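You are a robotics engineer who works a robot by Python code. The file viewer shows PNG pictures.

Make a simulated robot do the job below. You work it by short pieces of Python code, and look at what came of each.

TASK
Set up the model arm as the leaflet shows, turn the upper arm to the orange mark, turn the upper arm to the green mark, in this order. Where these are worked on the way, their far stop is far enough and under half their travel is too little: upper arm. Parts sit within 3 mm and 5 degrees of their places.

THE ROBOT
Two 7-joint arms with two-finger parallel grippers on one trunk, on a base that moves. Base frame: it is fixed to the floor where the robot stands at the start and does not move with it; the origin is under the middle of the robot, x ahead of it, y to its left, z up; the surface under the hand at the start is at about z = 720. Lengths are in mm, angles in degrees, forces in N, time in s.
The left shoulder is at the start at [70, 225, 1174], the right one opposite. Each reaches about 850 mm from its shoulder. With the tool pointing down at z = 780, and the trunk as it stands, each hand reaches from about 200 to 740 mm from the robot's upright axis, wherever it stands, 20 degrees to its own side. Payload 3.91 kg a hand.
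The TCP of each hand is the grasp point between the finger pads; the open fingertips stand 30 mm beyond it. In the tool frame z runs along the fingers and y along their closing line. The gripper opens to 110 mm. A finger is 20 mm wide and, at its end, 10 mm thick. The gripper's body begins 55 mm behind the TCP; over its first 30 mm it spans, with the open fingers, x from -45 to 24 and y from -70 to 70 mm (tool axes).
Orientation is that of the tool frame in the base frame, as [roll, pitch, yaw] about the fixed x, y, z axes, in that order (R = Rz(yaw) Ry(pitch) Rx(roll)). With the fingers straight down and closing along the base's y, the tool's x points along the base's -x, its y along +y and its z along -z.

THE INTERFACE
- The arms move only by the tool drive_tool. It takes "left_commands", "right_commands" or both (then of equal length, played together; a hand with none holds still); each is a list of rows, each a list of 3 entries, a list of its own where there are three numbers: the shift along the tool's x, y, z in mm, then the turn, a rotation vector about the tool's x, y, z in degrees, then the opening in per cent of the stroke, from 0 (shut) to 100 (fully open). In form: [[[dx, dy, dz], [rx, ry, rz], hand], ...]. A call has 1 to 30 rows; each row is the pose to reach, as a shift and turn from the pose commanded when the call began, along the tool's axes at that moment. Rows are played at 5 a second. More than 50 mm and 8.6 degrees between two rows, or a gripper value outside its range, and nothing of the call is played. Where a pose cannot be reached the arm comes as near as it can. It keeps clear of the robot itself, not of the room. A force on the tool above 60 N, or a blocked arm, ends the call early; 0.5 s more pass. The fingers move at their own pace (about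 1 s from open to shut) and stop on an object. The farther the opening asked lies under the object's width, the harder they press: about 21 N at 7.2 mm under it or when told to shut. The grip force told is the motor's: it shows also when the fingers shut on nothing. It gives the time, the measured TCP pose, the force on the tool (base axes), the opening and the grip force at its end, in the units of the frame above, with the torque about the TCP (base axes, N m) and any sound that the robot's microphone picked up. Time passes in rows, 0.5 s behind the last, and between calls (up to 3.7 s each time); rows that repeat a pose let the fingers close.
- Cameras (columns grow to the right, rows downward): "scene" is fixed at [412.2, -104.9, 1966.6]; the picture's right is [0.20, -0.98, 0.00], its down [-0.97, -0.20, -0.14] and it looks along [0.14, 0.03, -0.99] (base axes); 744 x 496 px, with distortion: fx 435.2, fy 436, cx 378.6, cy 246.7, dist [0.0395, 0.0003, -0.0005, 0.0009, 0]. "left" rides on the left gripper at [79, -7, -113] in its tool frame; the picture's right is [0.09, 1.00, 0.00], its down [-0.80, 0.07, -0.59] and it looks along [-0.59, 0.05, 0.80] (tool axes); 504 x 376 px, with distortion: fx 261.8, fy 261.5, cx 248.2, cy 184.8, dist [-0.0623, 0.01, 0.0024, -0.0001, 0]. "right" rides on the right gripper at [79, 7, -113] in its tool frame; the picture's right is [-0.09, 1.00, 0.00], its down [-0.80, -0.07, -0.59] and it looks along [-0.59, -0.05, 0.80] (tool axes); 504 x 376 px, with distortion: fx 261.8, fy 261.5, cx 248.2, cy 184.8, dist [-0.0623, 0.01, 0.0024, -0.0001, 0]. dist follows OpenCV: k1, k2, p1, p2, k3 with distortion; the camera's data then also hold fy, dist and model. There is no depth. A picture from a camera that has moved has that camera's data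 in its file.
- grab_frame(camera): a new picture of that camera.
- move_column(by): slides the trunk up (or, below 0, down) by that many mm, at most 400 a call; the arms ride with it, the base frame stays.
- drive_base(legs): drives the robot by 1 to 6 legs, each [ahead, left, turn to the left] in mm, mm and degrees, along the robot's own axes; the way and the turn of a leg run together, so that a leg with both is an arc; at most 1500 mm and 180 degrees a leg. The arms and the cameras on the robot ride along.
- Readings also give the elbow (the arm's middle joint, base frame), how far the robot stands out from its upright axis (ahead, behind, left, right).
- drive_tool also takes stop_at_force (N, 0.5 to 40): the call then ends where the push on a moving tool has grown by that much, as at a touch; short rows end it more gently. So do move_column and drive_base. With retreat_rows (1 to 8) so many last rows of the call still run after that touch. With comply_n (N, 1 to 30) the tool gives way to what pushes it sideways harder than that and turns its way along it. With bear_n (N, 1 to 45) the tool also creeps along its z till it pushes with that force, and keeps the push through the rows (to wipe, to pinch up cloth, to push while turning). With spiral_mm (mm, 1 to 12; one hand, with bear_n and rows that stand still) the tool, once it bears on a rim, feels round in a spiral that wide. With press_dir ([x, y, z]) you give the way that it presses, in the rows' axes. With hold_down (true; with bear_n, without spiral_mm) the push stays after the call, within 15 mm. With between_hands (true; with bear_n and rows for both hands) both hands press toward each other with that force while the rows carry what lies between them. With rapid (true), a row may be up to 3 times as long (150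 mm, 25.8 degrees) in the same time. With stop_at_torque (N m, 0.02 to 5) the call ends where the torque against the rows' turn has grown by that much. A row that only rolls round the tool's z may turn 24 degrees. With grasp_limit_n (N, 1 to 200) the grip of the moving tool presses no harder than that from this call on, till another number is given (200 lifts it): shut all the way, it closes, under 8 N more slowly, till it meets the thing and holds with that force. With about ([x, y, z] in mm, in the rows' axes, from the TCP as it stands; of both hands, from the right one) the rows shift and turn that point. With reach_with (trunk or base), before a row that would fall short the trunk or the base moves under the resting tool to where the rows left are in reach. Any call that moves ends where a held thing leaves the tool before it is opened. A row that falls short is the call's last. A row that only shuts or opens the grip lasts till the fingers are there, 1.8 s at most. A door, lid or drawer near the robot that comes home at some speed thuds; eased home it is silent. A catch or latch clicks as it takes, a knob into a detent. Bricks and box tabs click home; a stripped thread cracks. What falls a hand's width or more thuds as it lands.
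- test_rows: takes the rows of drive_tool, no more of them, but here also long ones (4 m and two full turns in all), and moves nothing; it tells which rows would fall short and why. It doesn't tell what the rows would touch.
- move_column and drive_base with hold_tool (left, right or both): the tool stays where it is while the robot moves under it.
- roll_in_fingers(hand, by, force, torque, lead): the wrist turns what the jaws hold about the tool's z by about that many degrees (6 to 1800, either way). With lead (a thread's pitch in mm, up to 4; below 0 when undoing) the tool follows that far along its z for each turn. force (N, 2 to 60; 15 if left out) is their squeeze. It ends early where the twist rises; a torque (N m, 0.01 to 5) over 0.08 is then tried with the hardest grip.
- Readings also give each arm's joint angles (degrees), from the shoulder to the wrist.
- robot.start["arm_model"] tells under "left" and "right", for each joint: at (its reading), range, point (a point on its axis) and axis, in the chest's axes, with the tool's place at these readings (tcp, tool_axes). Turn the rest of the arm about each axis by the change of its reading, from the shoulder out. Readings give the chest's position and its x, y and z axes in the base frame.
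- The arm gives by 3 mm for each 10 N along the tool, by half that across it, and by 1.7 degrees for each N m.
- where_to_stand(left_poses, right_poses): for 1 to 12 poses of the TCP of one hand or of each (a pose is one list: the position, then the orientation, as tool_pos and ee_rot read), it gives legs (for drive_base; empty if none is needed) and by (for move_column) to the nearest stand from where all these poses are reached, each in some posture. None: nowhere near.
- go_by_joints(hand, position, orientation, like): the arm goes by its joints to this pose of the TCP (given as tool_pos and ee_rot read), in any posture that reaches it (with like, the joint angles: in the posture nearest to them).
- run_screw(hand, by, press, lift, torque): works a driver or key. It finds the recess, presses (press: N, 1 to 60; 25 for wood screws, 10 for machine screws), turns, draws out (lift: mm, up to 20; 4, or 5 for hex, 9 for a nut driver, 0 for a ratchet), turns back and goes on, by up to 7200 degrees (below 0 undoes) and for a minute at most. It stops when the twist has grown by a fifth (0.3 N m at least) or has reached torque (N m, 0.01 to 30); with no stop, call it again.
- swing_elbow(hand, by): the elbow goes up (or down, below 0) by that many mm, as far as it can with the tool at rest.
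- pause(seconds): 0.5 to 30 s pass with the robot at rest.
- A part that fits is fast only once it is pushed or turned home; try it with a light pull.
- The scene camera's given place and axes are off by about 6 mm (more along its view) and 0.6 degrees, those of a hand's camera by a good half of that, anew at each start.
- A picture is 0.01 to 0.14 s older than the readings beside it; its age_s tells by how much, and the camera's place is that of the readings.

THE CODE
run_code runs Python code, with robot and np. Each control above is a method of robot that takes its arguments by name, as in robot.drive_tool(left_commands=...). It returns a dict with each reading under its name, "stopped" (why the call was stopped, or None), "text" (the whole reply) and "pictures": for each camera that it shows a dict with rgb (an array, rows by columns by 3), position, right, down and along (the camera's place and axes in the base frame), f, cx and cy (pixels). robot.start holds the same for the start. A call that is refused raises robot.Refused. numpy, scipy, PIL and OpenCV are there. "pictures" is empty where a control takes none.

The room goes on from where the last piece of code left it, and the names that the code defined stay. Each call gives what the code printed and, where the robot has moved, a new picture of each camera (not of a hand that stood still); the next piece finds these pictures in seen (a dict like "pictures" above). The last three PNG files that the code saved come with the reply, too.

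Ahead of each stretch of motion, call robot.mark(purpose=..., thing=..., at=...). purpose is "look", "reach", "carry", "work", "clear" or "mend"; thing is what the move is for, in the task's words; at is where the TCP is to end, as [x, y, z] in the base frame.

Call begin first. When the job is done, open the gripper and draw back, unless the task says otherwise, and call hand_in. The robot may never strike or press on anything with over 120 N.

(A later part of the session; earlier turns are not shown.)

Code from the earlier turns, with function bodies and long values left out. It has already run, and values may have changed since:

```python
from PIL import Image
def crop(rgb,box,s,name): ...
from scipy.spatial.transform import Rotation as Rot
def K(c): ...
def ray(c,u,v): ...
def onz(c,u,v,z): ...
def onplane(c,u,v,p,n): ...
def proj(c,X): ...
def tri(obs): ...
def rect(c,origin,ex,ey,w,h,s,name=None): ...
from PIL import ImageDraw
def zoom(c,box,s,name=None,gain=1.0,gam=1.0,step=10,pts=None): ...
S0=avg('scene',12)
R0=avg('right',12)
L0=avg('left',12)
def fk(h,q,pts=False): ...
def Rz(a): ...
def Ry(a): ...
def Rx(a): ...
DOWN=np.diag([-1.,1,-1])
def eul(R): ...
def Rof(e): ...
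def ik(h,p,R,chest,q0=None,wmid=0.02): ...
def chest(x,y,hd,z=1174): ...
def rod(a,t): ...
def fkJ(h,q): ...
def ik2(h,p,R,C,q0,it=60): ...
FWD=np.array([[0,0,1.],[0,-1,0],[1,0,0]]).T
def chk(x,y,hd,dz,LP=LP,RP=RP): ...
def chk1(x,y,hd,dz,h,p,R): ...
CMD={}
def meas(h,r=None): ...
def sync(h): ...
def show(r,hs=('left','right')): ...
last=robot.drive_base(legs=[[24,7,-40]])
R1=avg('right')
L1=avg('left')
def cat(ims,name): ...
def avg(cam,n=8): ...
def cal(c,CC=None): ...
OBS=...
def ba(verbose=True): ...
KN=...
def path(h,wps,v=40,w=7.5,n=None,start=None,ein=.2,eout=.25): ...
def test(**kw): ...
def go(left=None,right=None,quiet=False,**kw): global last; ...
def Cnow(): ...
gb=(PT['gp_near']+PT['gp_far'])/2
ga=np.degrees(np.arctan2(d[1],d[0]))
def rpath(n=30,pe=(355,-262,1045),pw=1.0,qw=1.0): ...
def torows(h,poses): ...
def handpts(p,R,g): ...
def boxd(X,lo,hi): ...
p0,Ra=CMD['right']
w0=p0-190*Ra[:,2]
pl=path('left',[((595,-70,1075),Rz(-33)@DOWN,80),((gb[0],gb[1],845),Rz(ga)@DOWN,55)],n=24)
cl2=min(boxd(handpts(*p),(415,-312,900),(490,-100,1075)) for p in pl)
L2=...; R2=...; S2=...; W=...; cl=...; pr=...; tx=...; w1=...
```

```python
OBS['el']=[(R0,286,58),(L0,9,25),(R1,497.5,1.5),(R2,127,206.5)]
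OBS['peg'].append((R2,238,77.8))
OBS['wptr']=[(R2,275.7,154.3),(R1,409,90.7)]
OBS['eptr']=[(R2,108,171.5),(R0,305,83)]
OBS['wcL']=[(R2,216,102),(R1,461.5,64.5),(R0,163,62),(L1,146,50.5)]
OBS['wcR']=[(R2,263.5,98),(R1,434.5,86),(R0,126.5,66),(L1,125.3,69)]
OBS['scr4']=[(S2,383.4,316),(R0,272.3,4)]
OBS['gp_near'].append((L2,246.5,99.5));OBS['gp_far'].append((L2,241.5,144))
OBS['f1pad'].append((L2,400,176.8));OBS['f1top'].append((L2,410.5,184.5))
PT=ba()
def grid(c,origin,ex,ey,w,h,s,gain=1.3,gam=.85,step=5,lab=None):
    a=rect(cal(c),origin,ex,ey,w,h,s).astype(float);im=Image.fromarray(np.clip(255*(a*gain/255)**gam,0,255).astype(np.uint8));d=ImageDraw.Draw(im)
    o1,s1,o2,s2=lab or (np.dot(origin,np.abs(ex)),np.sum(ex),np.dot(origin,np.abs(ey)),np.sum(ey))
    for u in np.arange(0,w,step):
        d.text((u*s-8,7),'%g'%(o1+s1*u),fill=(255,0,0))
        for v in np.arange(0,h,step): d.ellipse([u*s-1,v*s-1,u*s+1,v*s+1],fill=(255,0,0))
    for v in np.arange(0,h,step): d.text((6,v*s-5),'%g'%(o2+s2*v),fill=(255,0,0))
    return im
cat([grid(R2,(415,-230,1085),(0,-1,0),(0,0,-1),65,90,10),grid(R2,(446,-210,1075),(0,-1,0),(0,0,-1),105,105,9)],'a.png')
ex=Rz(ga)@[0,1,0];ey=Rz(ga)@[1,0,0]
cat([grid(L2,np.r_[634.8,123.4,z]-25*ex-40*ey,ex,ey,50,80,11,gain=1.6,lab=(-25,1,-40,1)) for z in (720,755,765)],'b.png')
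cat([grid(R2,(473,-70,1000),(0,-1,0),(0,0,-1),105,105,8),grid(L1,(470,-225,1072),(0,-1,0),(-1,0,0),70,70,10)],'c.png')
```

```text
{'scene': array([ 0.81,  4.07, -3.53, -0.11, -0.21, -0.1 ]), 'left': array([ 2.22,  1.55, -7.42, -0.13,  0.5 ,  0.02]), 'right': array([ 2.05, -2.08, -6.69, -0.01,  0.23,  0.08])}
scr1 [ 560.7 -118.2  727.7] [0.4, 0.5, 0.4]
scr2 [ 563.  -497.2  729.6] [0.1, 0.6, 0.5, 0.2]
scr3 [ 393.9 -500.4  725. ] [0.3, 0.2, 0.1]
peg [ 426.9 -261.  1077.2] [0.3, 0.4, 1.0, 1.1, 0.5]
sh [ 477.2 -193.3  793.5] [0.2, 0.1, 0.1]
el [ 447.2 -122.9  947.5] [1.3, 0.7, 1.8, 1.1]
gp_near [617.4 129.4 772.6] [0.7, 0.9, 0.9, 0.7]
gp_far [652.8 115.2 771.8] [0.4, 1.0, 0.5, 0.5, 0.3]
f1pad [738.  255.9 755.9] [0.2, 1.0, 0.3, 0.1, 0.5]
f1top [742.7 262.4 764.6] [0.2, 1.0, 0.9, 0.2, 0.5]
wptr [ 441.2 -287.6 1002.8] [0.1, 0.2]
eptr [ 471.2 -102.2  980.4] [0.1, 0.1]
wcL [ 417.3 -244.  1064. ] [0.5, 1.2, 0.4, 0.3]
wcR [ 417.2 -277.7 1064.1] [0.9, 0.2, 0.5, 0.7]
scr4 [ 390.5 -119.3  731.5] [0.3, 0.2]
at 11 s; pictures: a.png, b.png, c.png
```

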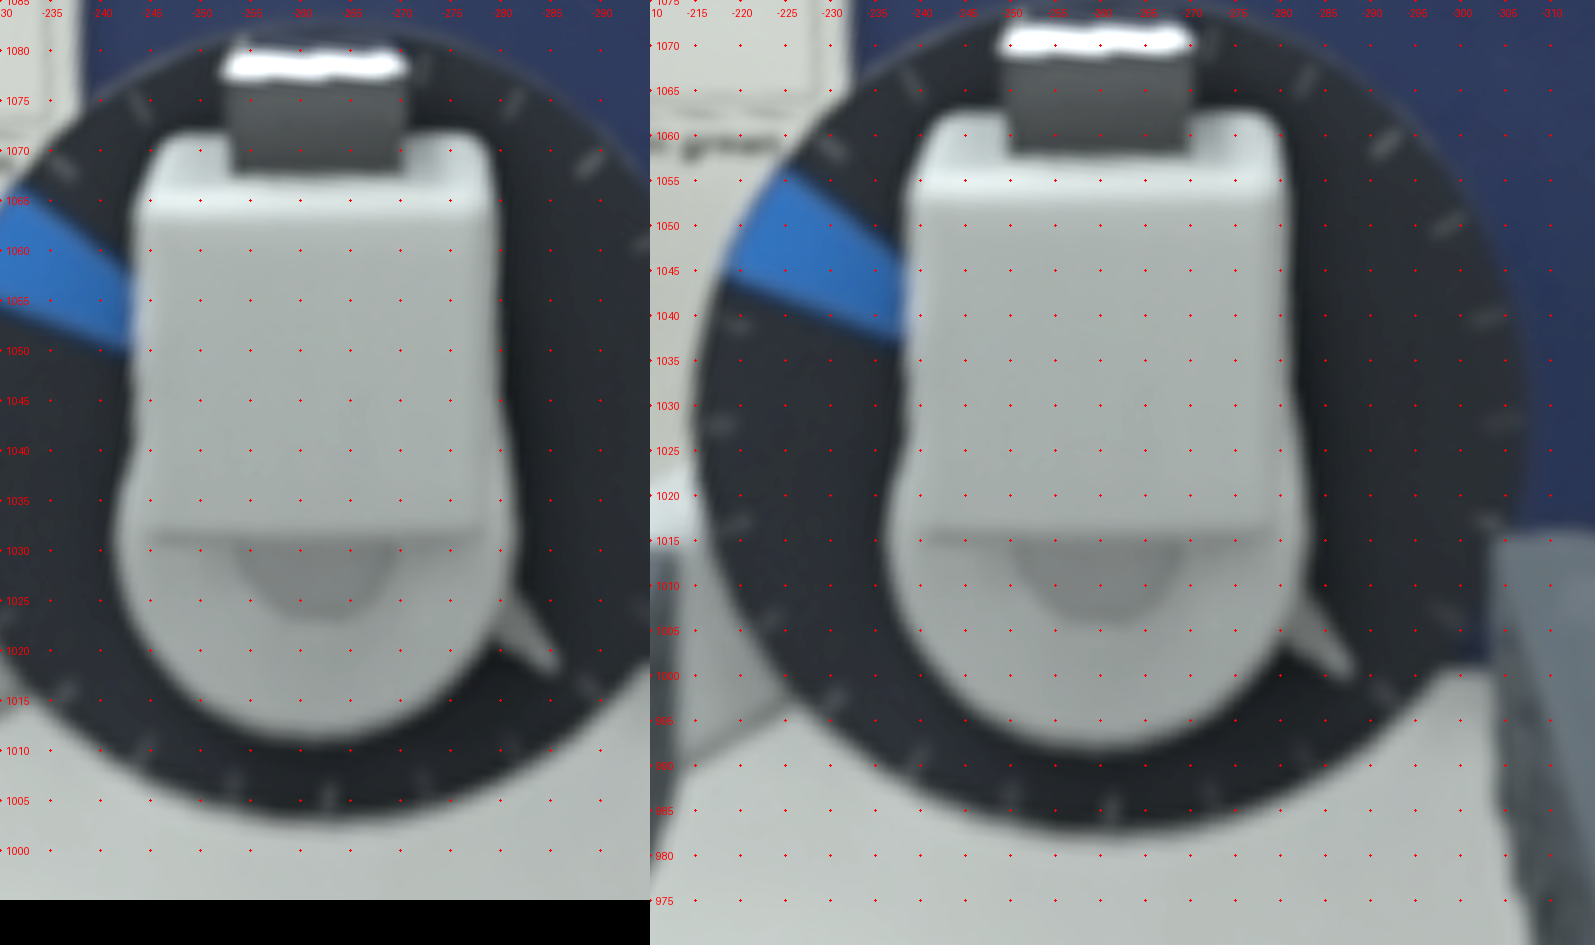

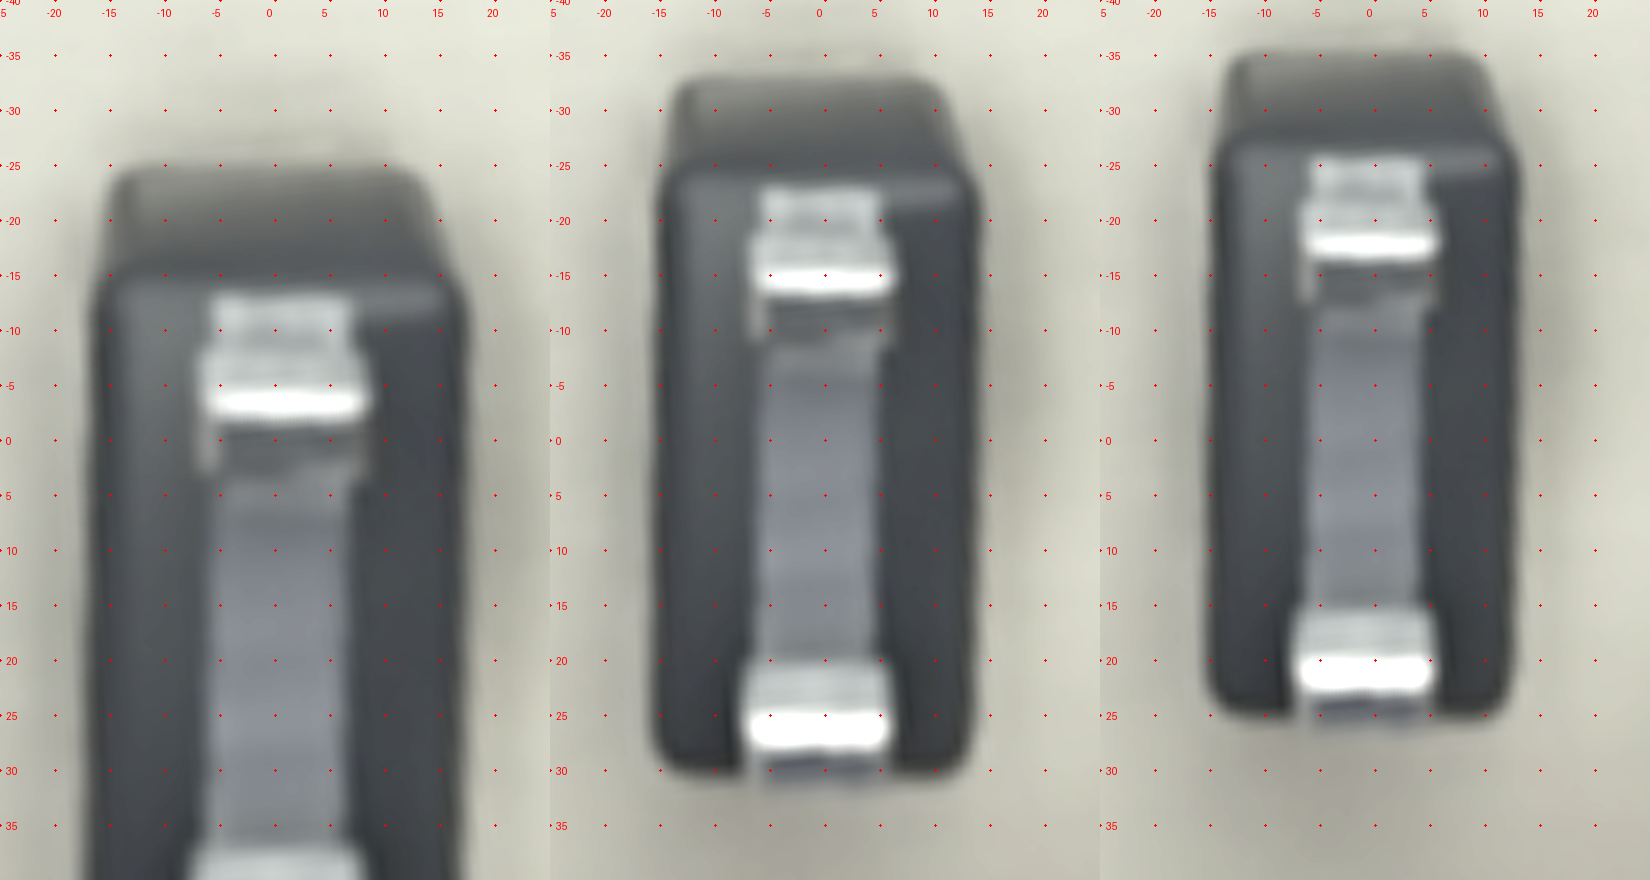

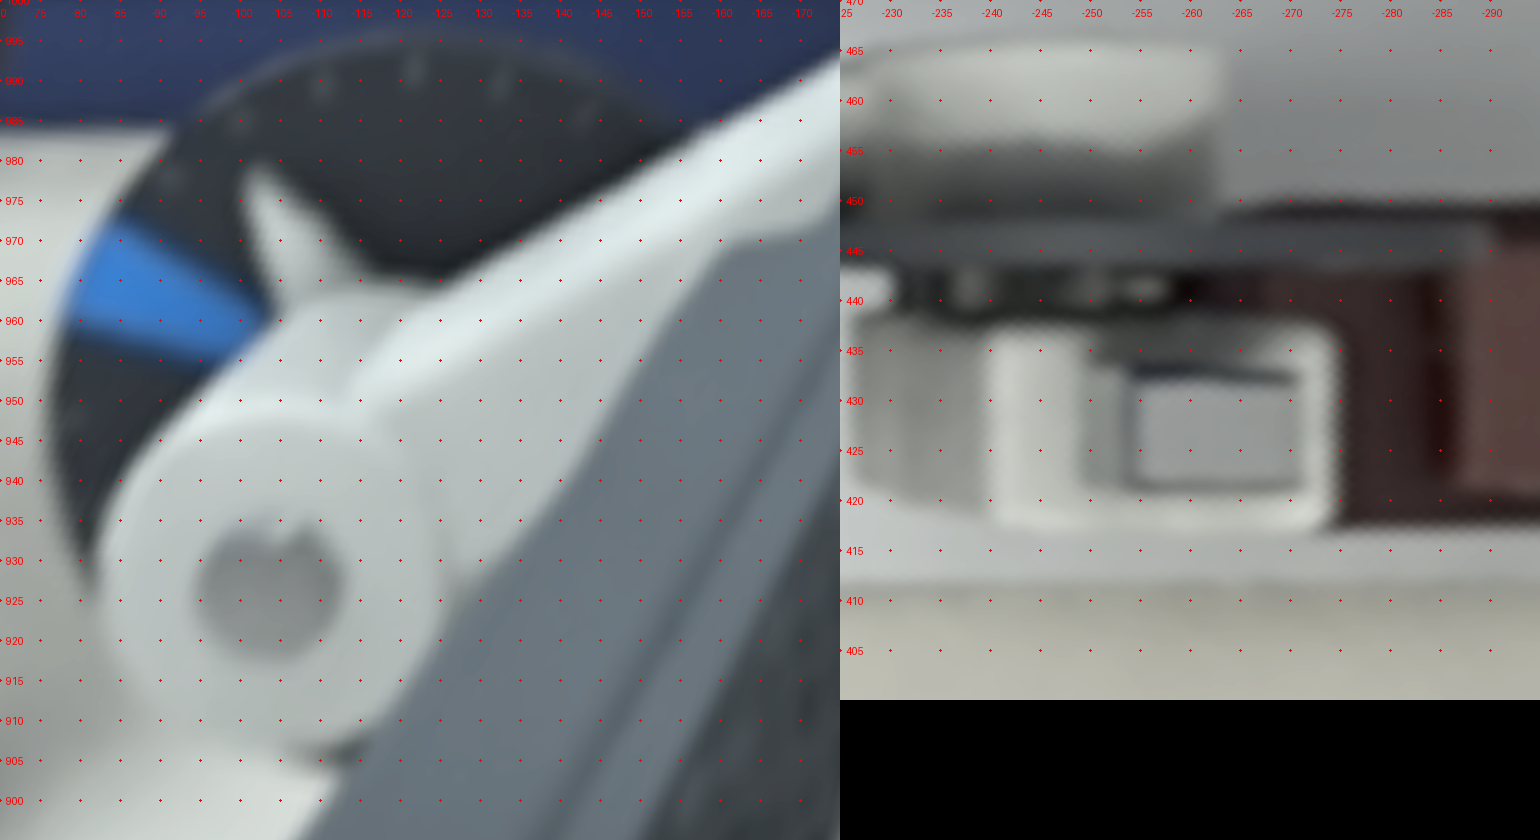

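```python
gc=np.r_[634.8,123.4,0]+1.0*ey-0.5*ex
pl=path('left',[((gc[0],gc[1],779),Rz(ga)@DOWN,42)],v=15,n=7)
pr=path('right',[((378,-261.2,1047),FWD,50),((405.5,-261.2,1049),FWD,47)],v=15,n=7)
print(test(left=pl,right=pr))
robot.mark(purpose='reach',thing='gripper of the model arm',at=pl[-1][0].round().tolist())
go(left=pl,right=pr)
R3=avg('right');L3=avg('left')
zoom(L3,(170,90,320,220),8,'a.png',gain=1.6,gam=.8)
zoom(R3,(160,100,340,240),8,'b.png',gain=1.3,gam=.85)
cat([zoom(L2,(170,120,210,175),10,gain=1.5),zoom(L2,(275,128,315,183),10,gain=1.5),zoom(R2,(175,135,215,190),10,gain=1.5),zoom(R2,(280,128,320,183),10,gain=1.5)],'c.png')
```

```text
every row is in reach
t 12.9 stopped: None
left [634.7, 124.7, 779.9] [179.8, 0.0, 159.3] F [0.4, 0.2, -0.3] T [-0.03, -0.01, -0.03] w 46.1 0.1 q [89.8, 76.9, -126.5, 88.9, -53.3, 0.3, 121.7] el [475.8, 291.7, 1217.8]
right [406.4, -260.8, 1050.6] [170.1, -89.8, 9.8] F [-0.7, 0.1, -0.2] T [0.0, 0.0, 0.01] w 50.9 0.0 q [73.8, 38.2, -121.1, 124.9, 54.5, -33.6, -131.2] el [0.6, -499.8, 1151.3]
{"left joints allow a turn about the tool's z of": [290.0, -50.0], "right joints allow a turn about the tool's z of": [350.0, -50.0]} [28.7, -2.2, 1228.1] [25.5, -3.1, -40.5]
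at 13 s; pictures: scene, right, left, a.png, b.png, c.png
```

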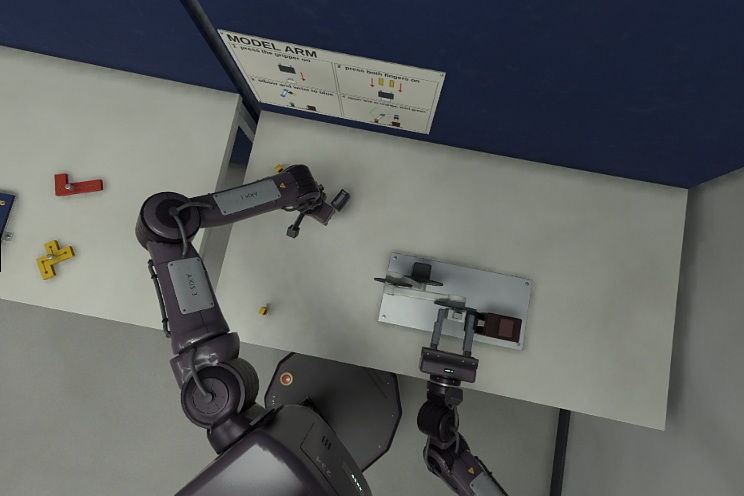

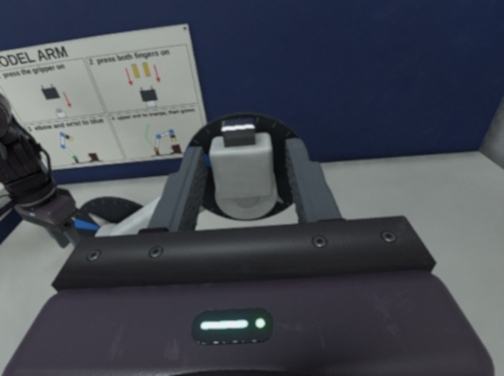

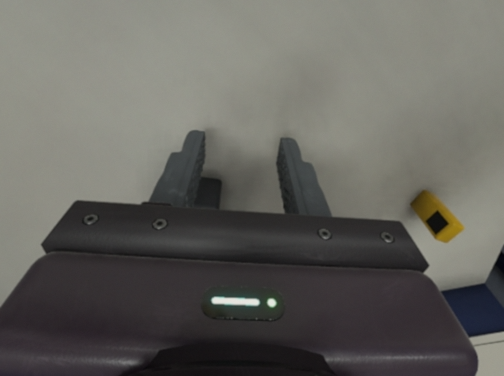

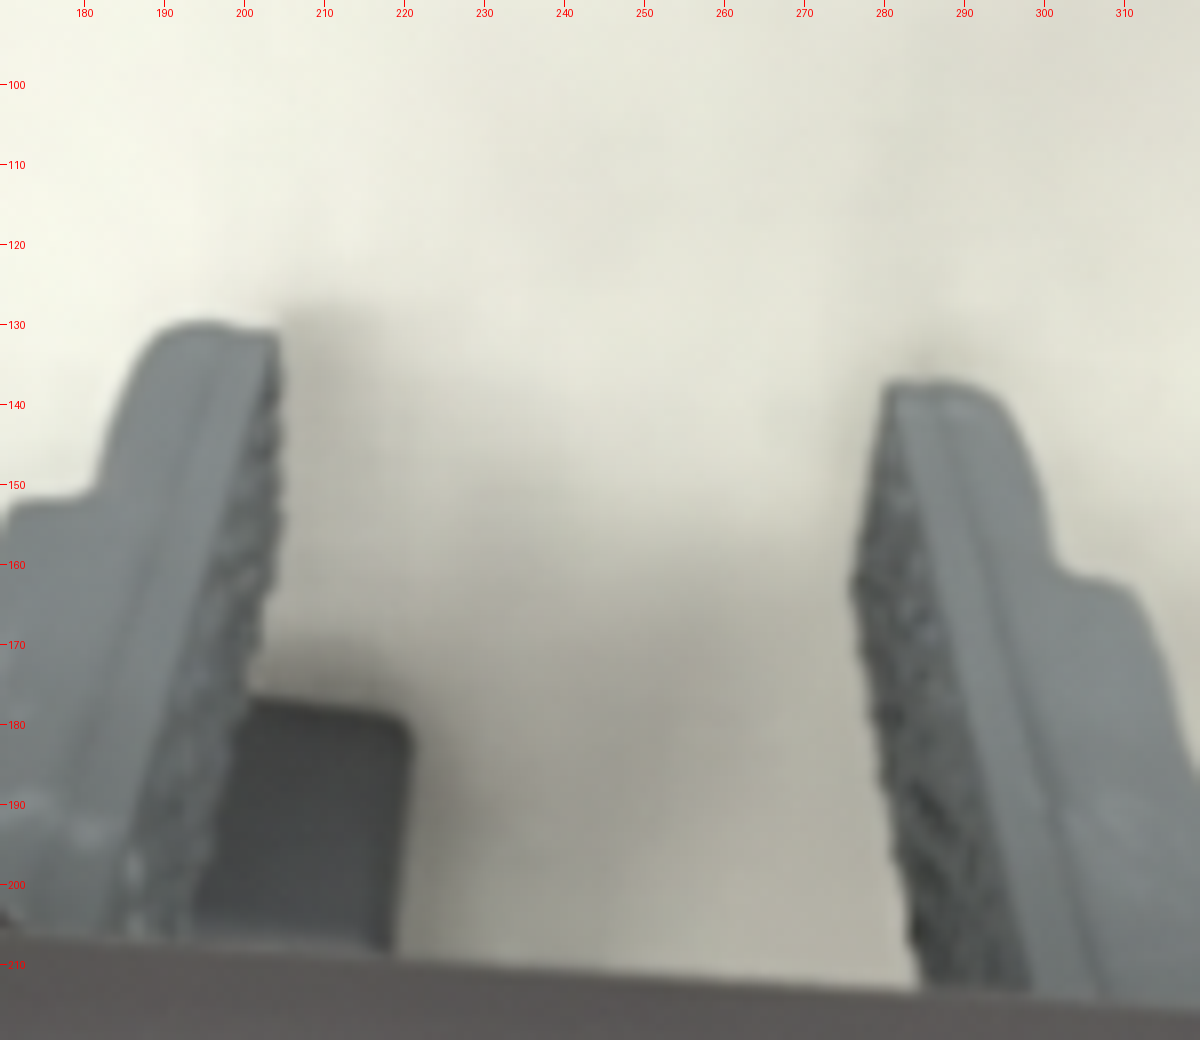

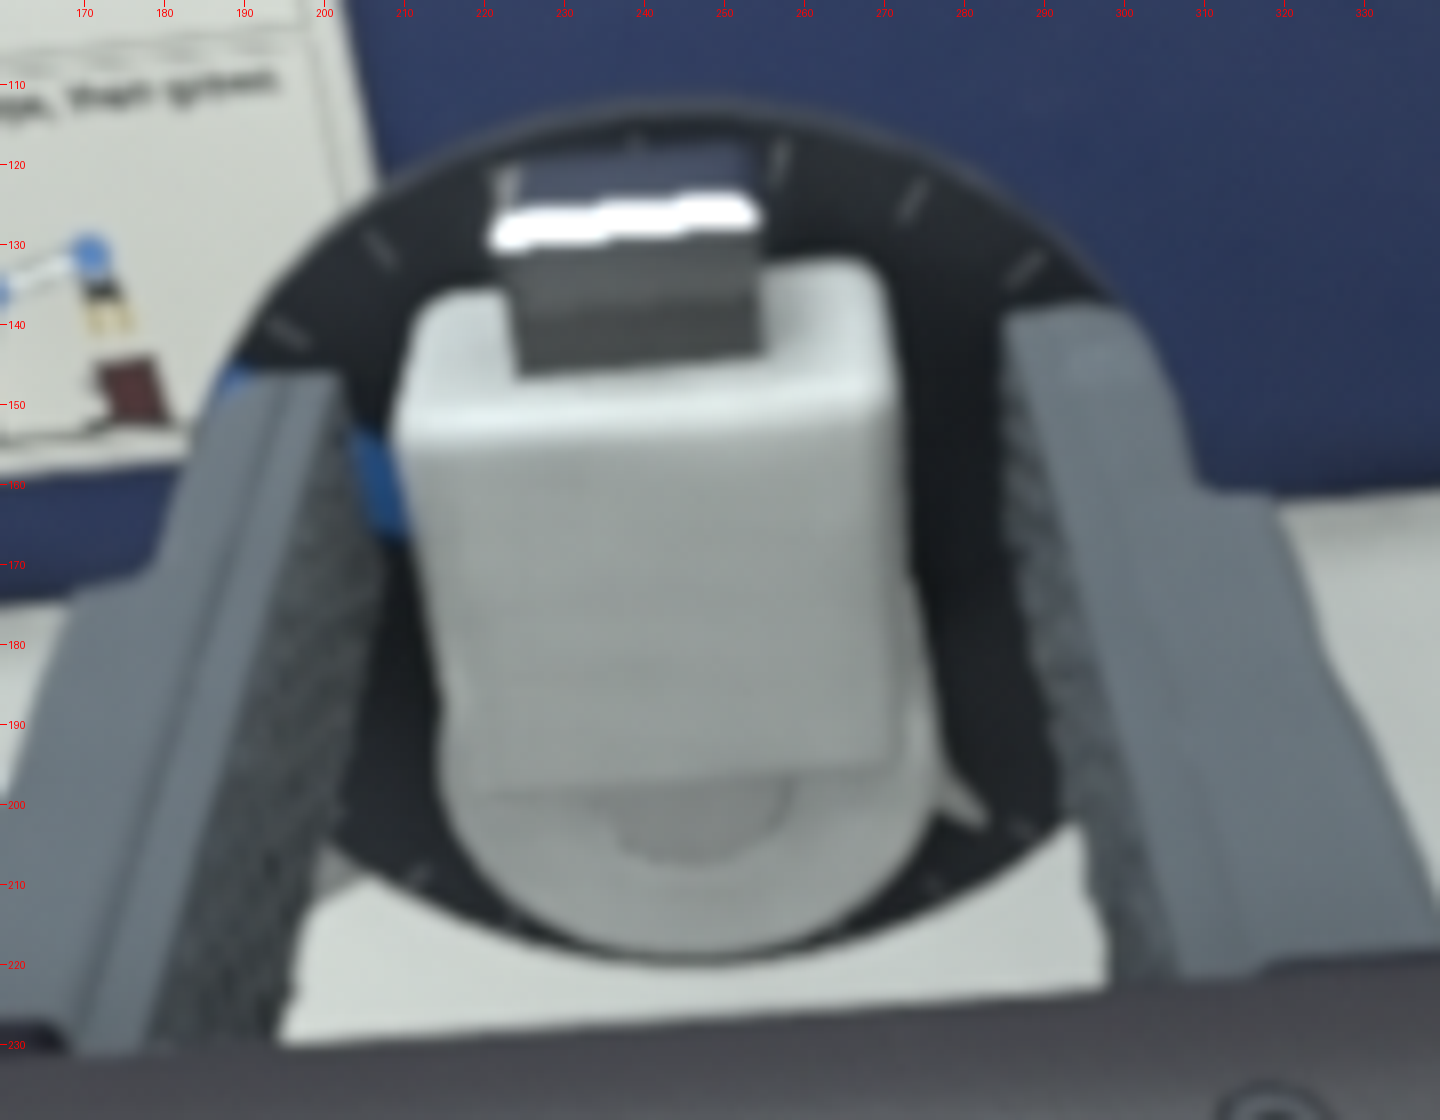

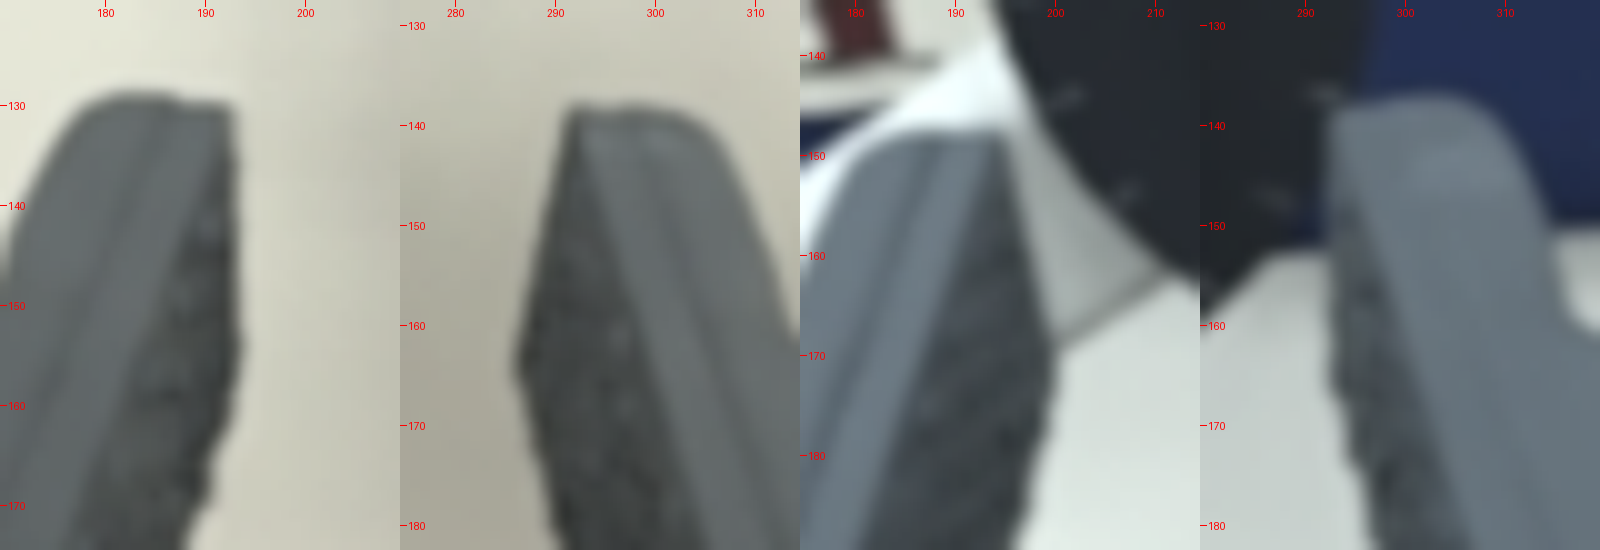

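```python
print(last['text'])
S3=avg('scene')
cat([zoom(S3,(322,182,358,218),22,gain=1.8,gam=.8,step=2),zoom(S0,(300,196,336,232),22,gain=1.8,gam=.8,step=2)],'a.png')
zoom(R3,(0,150,140,270),8,'b.png',gain=1.3,gam=.85)
zoom(R2,(0,130,140,250),8,'c.png',gain=1.3,gam=.85)
print(onz(cal(S3),340,200,740))
```

```text
t: 12.9
left_tool_pos: [634.7, 124.7, 779.9]
left_ee_rot: [179.8, 0.0, 159.3]
left_ft_force: [0.4, 0.2, -0.3]
left_wrist_torque: [-0.03, -0.01, -0.03]
left_gripper_width: 46.1
left_grip_force: 0.1
left_joint angles: [89.8, 76.9, -126.5, 88.9, -53.3, 0.3, 121.7]
left_elbow: [475.8, 291.7, 1217.8]
right_tool_pos: [406.4, -260.8, 1050.6]
right_ee_rot: [170.1, -89.8, 9.8]
right_ft_force: [-0.7, 0.1, -0.2]
right_wrist_torque: [0.0, 0.0, 0.01]
right_gripper_width: 50.9
right_grip_force: 0.0
right_joint angles: [73.8, 38.2, -121.1, 124.9, 54.5, -33.6, -131.2]
right_elbow: [0.6, -499.8, 1151.3]
left joints allow a turn about the tool's z of: [290.0, -50.0]
right joints allow a turn about the tool's z of: [350.0, -50.0]
trunk travel left (down, up): [-723.0, 217.0]
robot x, y, heading: [25.5, -3.1, -40.5]
stands out: [505.0, 265.0, 577.0, 471.0]
chest position: [28.7, -2.2, 1228.1]
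chest axes: [[0.7635, -0.6457, -0.0033], [0.6457, 0.7636, -0.0014], [0.0035, -0.0011, 1.0]]
[690.52744997  70.09468803 740.        ]
at 13 s; pictures: a.png, b.png, c.png
```

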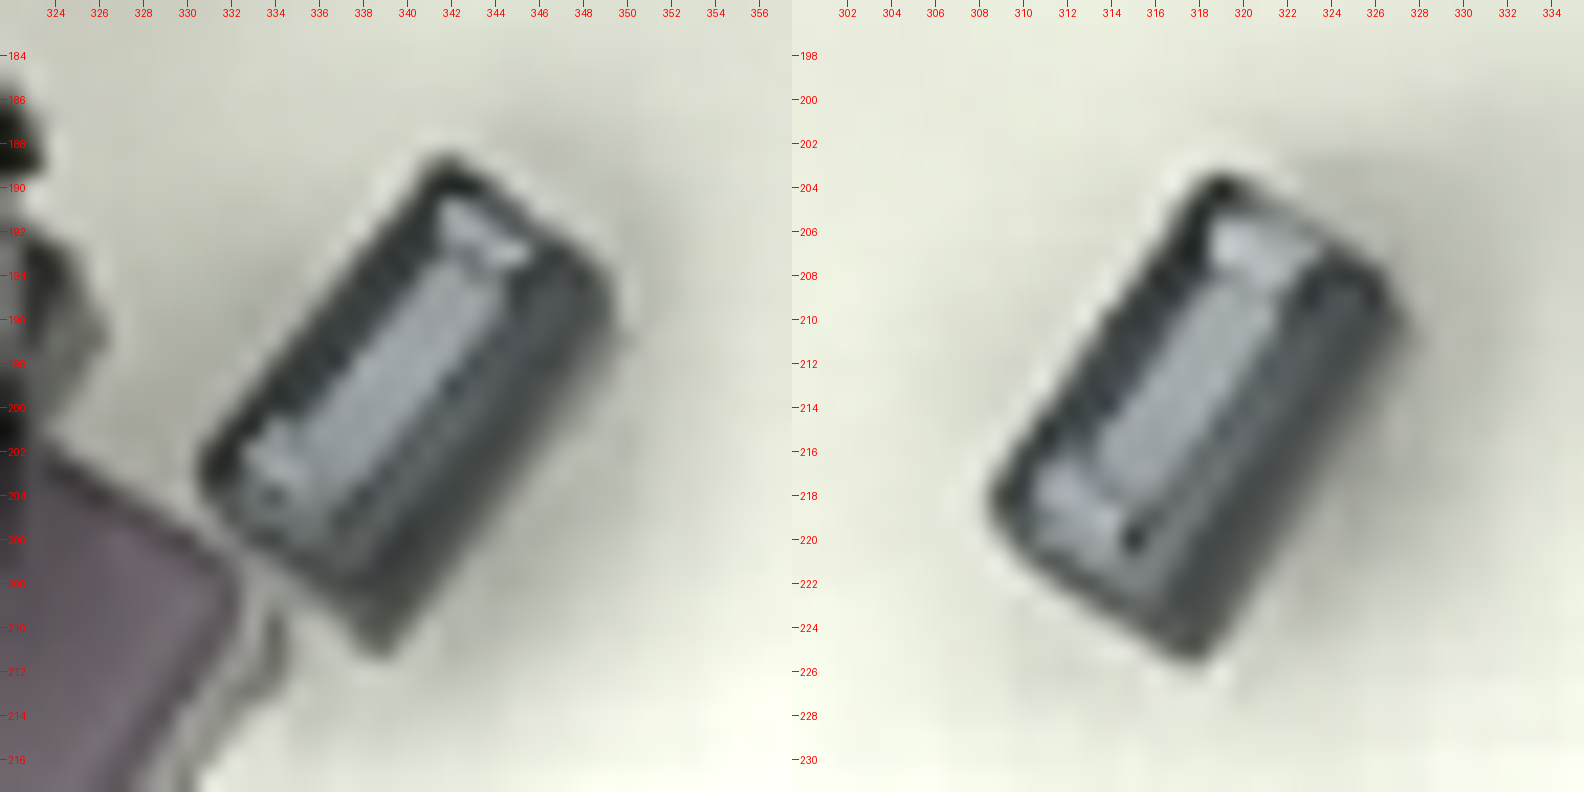

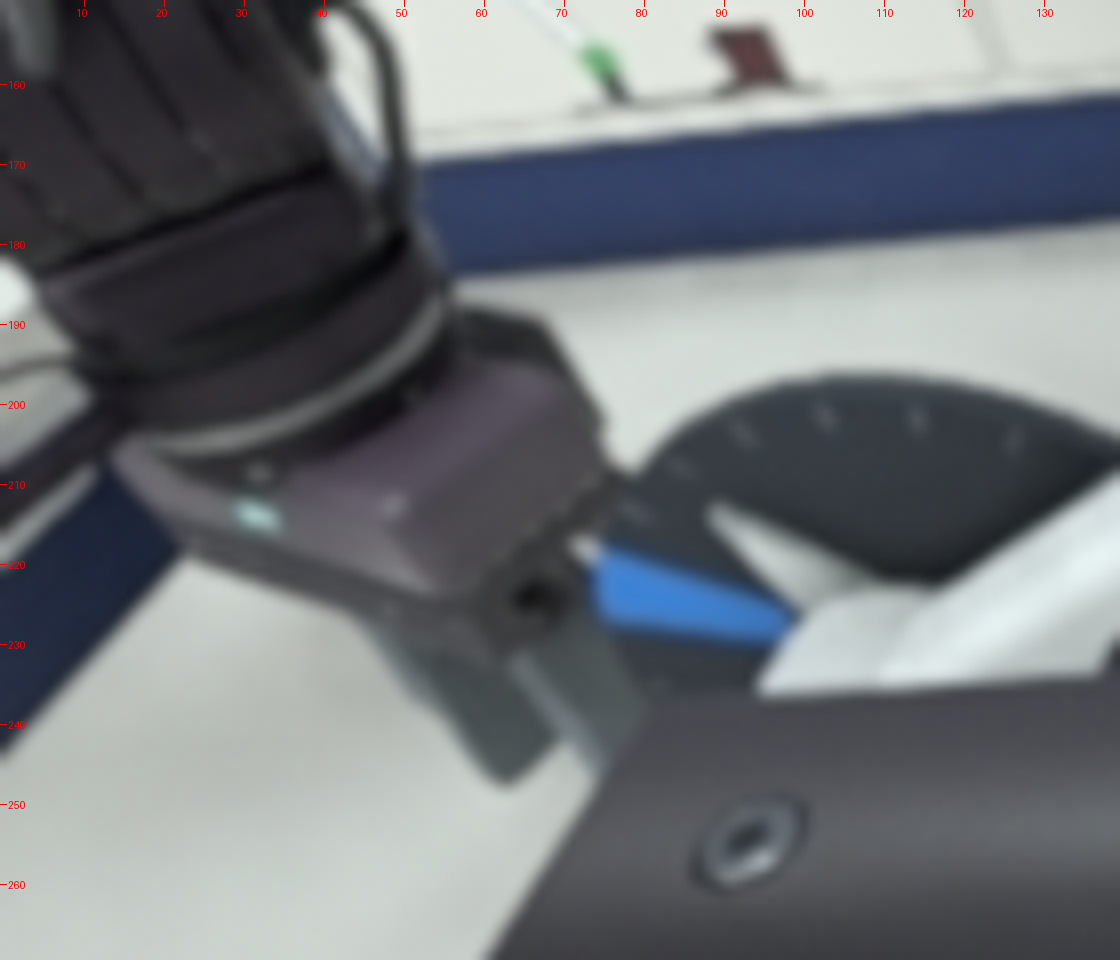

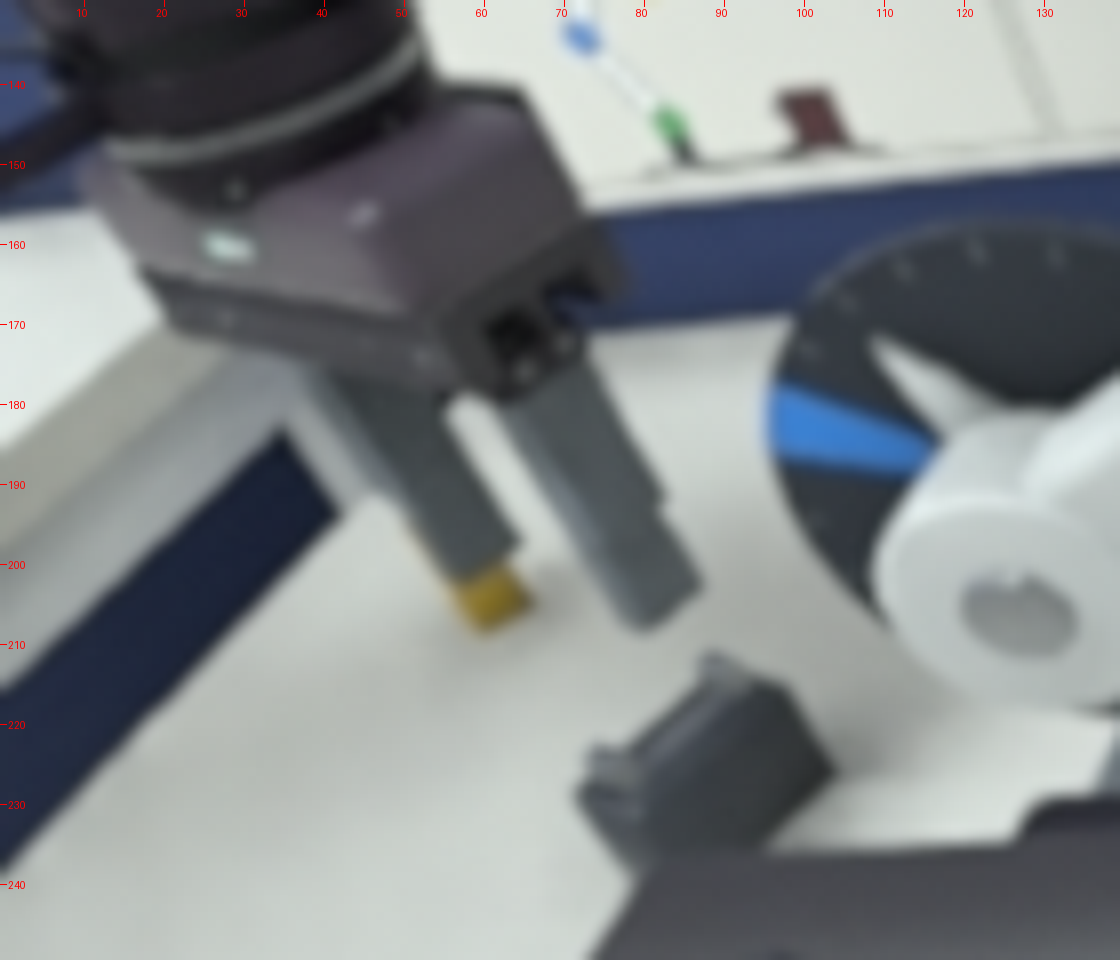

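```python
print(np.array([p[0] for p in pl]).round(1))
a=onz(cal(S3),333.8,202.5,772);b=onz(cal(S3),343.3,192,772);a0=onz(cal(S0),311.8,218,772);b0=onz(cal(S0),320.7,206.7,772)
ang=lambda d:np.degrees(np.arctan2(d[1],d[0]))
gc2=gc+(a+b-a0-b0)/2;ga2=ga+ang(b-a)-ang(b0-a0);print(gc2,ga2,ang(b0-a0))
OBS['peg'].append((R3,238,123.3));OBS['wptr'].append((R3,283,202.7));OBS['eptr'].append((R3,87.7,213))
OBS['wcL'].append((R3,210,152));OBS['wcR'].append((R3,270.5,147.5))
KN+=[(L2,192.8,129.6,(9,-29.9,30)),(L2,193.8,155.5,(-9,-29.9,30)),(L2,291,137.8,(9,29.9,30)),(L2,285.7,163.7,(-9,29.9,30)),
     (R2,195,147.2,(9,-29.9,30)),(R2,200.5,172.3,(-9,-29.9,30)),(R2,292.5,138.4,(9,29.9,30)),(R2,292.5,164.5,(-9,29.9,30))]
PT=ba()
cat([grid(R3,(416.5,-230,1085),(0,-1,0),(0,0,-1),65,90,10),grid(R3,(436.4,-225,1085),(0,-1,0),(0,0,-1),75,90,10)],'a.png')
```

```text
[[634.9 123.3 839.1]
 [635.  123.2 828.1]
 [635.1 123.1 816.7]
 [635.3 122.9 805.3]
 [635.4 122.8 793.9]
 [635.5 122.6 783.9]
 [635.6 122.6 779. ]]
[ 6.90670413e+02  7.05225310e+01 -1.13686838e-13] -24.973023636256496 -25.309776646506283
{'scene': array([ 0.9 ,  4.57, -4.05, -0.02, -0.24, -0.21]), 'left': array([ 3.45,  1.72, -7.65, -0.18,  0.55, -0.06]), 'right': array([ 1.2 , -2.22, -5.36, -0.08,  0.41,  0.08])}
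scr1 [ 562.1 -117.4  726.9] [0.4, 0.5, 0.4]
scr2 [ 565.4 -497.1  727.7] [0.1, 0.6, 0.7, 0.2]
scr3 [ 396.1 -500.8  721.8] [0.4, 0.2, 0.1]
peg [ 427.9 -261.  1075.3] [0.4, 0.5, 1.0, 0.9, 1.9, 0.8]
sh [ 478.6 -193.   792.4] [0.3, 0.1, 0.2]
el [ 448.3 -122.8  946.5] [1.3, 0.6, 1.7, 0.9]
gp_near [618.2 130.6 771.9] [0.6, 0.8, 1.0, 0.7]
gp_far [653.7 116.4 771.4] [0.5, 0.9, 0.6, 0.5, 0.4]
f1pad [738.9 257.7 755.5] [0.1, 1.0, 0.4, 0.2, 0.4]
f1top [743.7 264.2 764.3] [0.2, 0.9, 1.0, 0.3, 0.5]
wptr [ 442.1 -287.6 1001.5] [0.5, 0.3, 0.4]
eptr [ 472.7 -102.3  978.4] [0.7, 0.3, 0.8]
wcL [ 418.3 -244.  1063.1] [0.7, 1.5, 0.2, 0.2, 0.4]
wcR [ 418.2 -277.9 1063.1] [0.5, 0.1, 0.6, 0.9, 0.6]
scr4 [ 391.9 -118.8  731.1] [0.3, 0.1]
at 13 s; pictures: a.png
```

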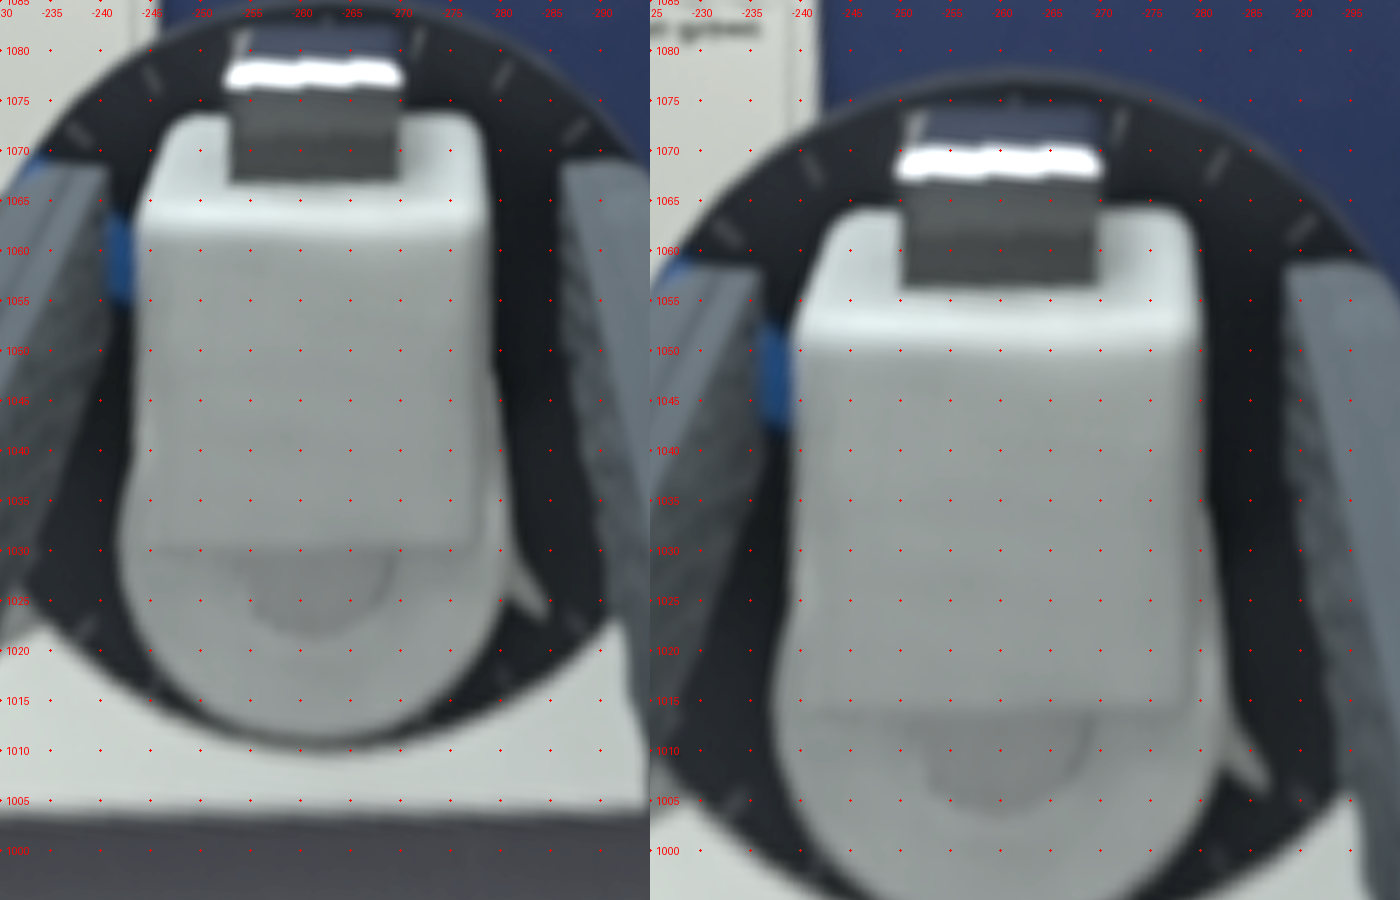

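```python
ga2=-25.5
pl=path('left',[((639,119,810),Rz(ga-1)@DOWN,52),((665,95,822),Rz(ga-3)@DOWN,52),((gc2[0],gc2[1],815),Rz(ga2)@DOWN,52)],v=18)
n=len(pl)
pr=[(np.array((406,-260.8,1048.5)),FWD,g) for g in np.linspace(42,0,n)]
print(n,test(left=pl,right=pr))
robot.mark(purpose='mend',thing='gripper of the model arm',at=pl[-1][0].round().tolist())
go(left=pl,right=pr)
R4=avg('right');L4=avg('left')
ex=Rz(ga2)@[0,1,0];ey=Rz(ga2)@[1,0,0]
cat([grid(L4,np.r_[gc2[:2],z]-25*ex-40*ey,ex,ey,50,80,11,gain=1.6,lab=(-25,1,-40,1)) for z in (724,761,771)],'b.png')
zoom(R4,(160,100,340,240),6,'a.png',gain=1.3,gam=.85)
```

```text
8 every row is in reach
t 14.9 stopped: None
left [689.8, 71.1, 817.3] [-179.9, 0.0, 154.5] F [-0.4, -0.6, -0.1] T [-0.01, 0.02, 0.0] w 57.6 0.0 q [90.9, 66.4, -121.1, 77.3, -60.3, 6.5, 117.4] el [501.8, 241.6, 1221.5]
right [405.1, -259.3, 1048.8] [-102.0, -89.9, -77.8] F [1.5, 2.4, -0.1] T [0.12, 0.23, 0.15] w 35.6 21.0 q [73.5, 37.9, -121.1, 124.6, 54.9, -33.3, -131.4] el [0.4, -500.8, 1148.3]
{"left joints allow a turn about the tool's z of": [290.0, -60.0], "right joints allow a turn about the tool's z of": [350.0, -50.0]} [29.3, -3.2, 1228.9] [25.5, -3.1, -40.5]
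at 15 s; pictures: scene, right, left, b.png, a.png
```

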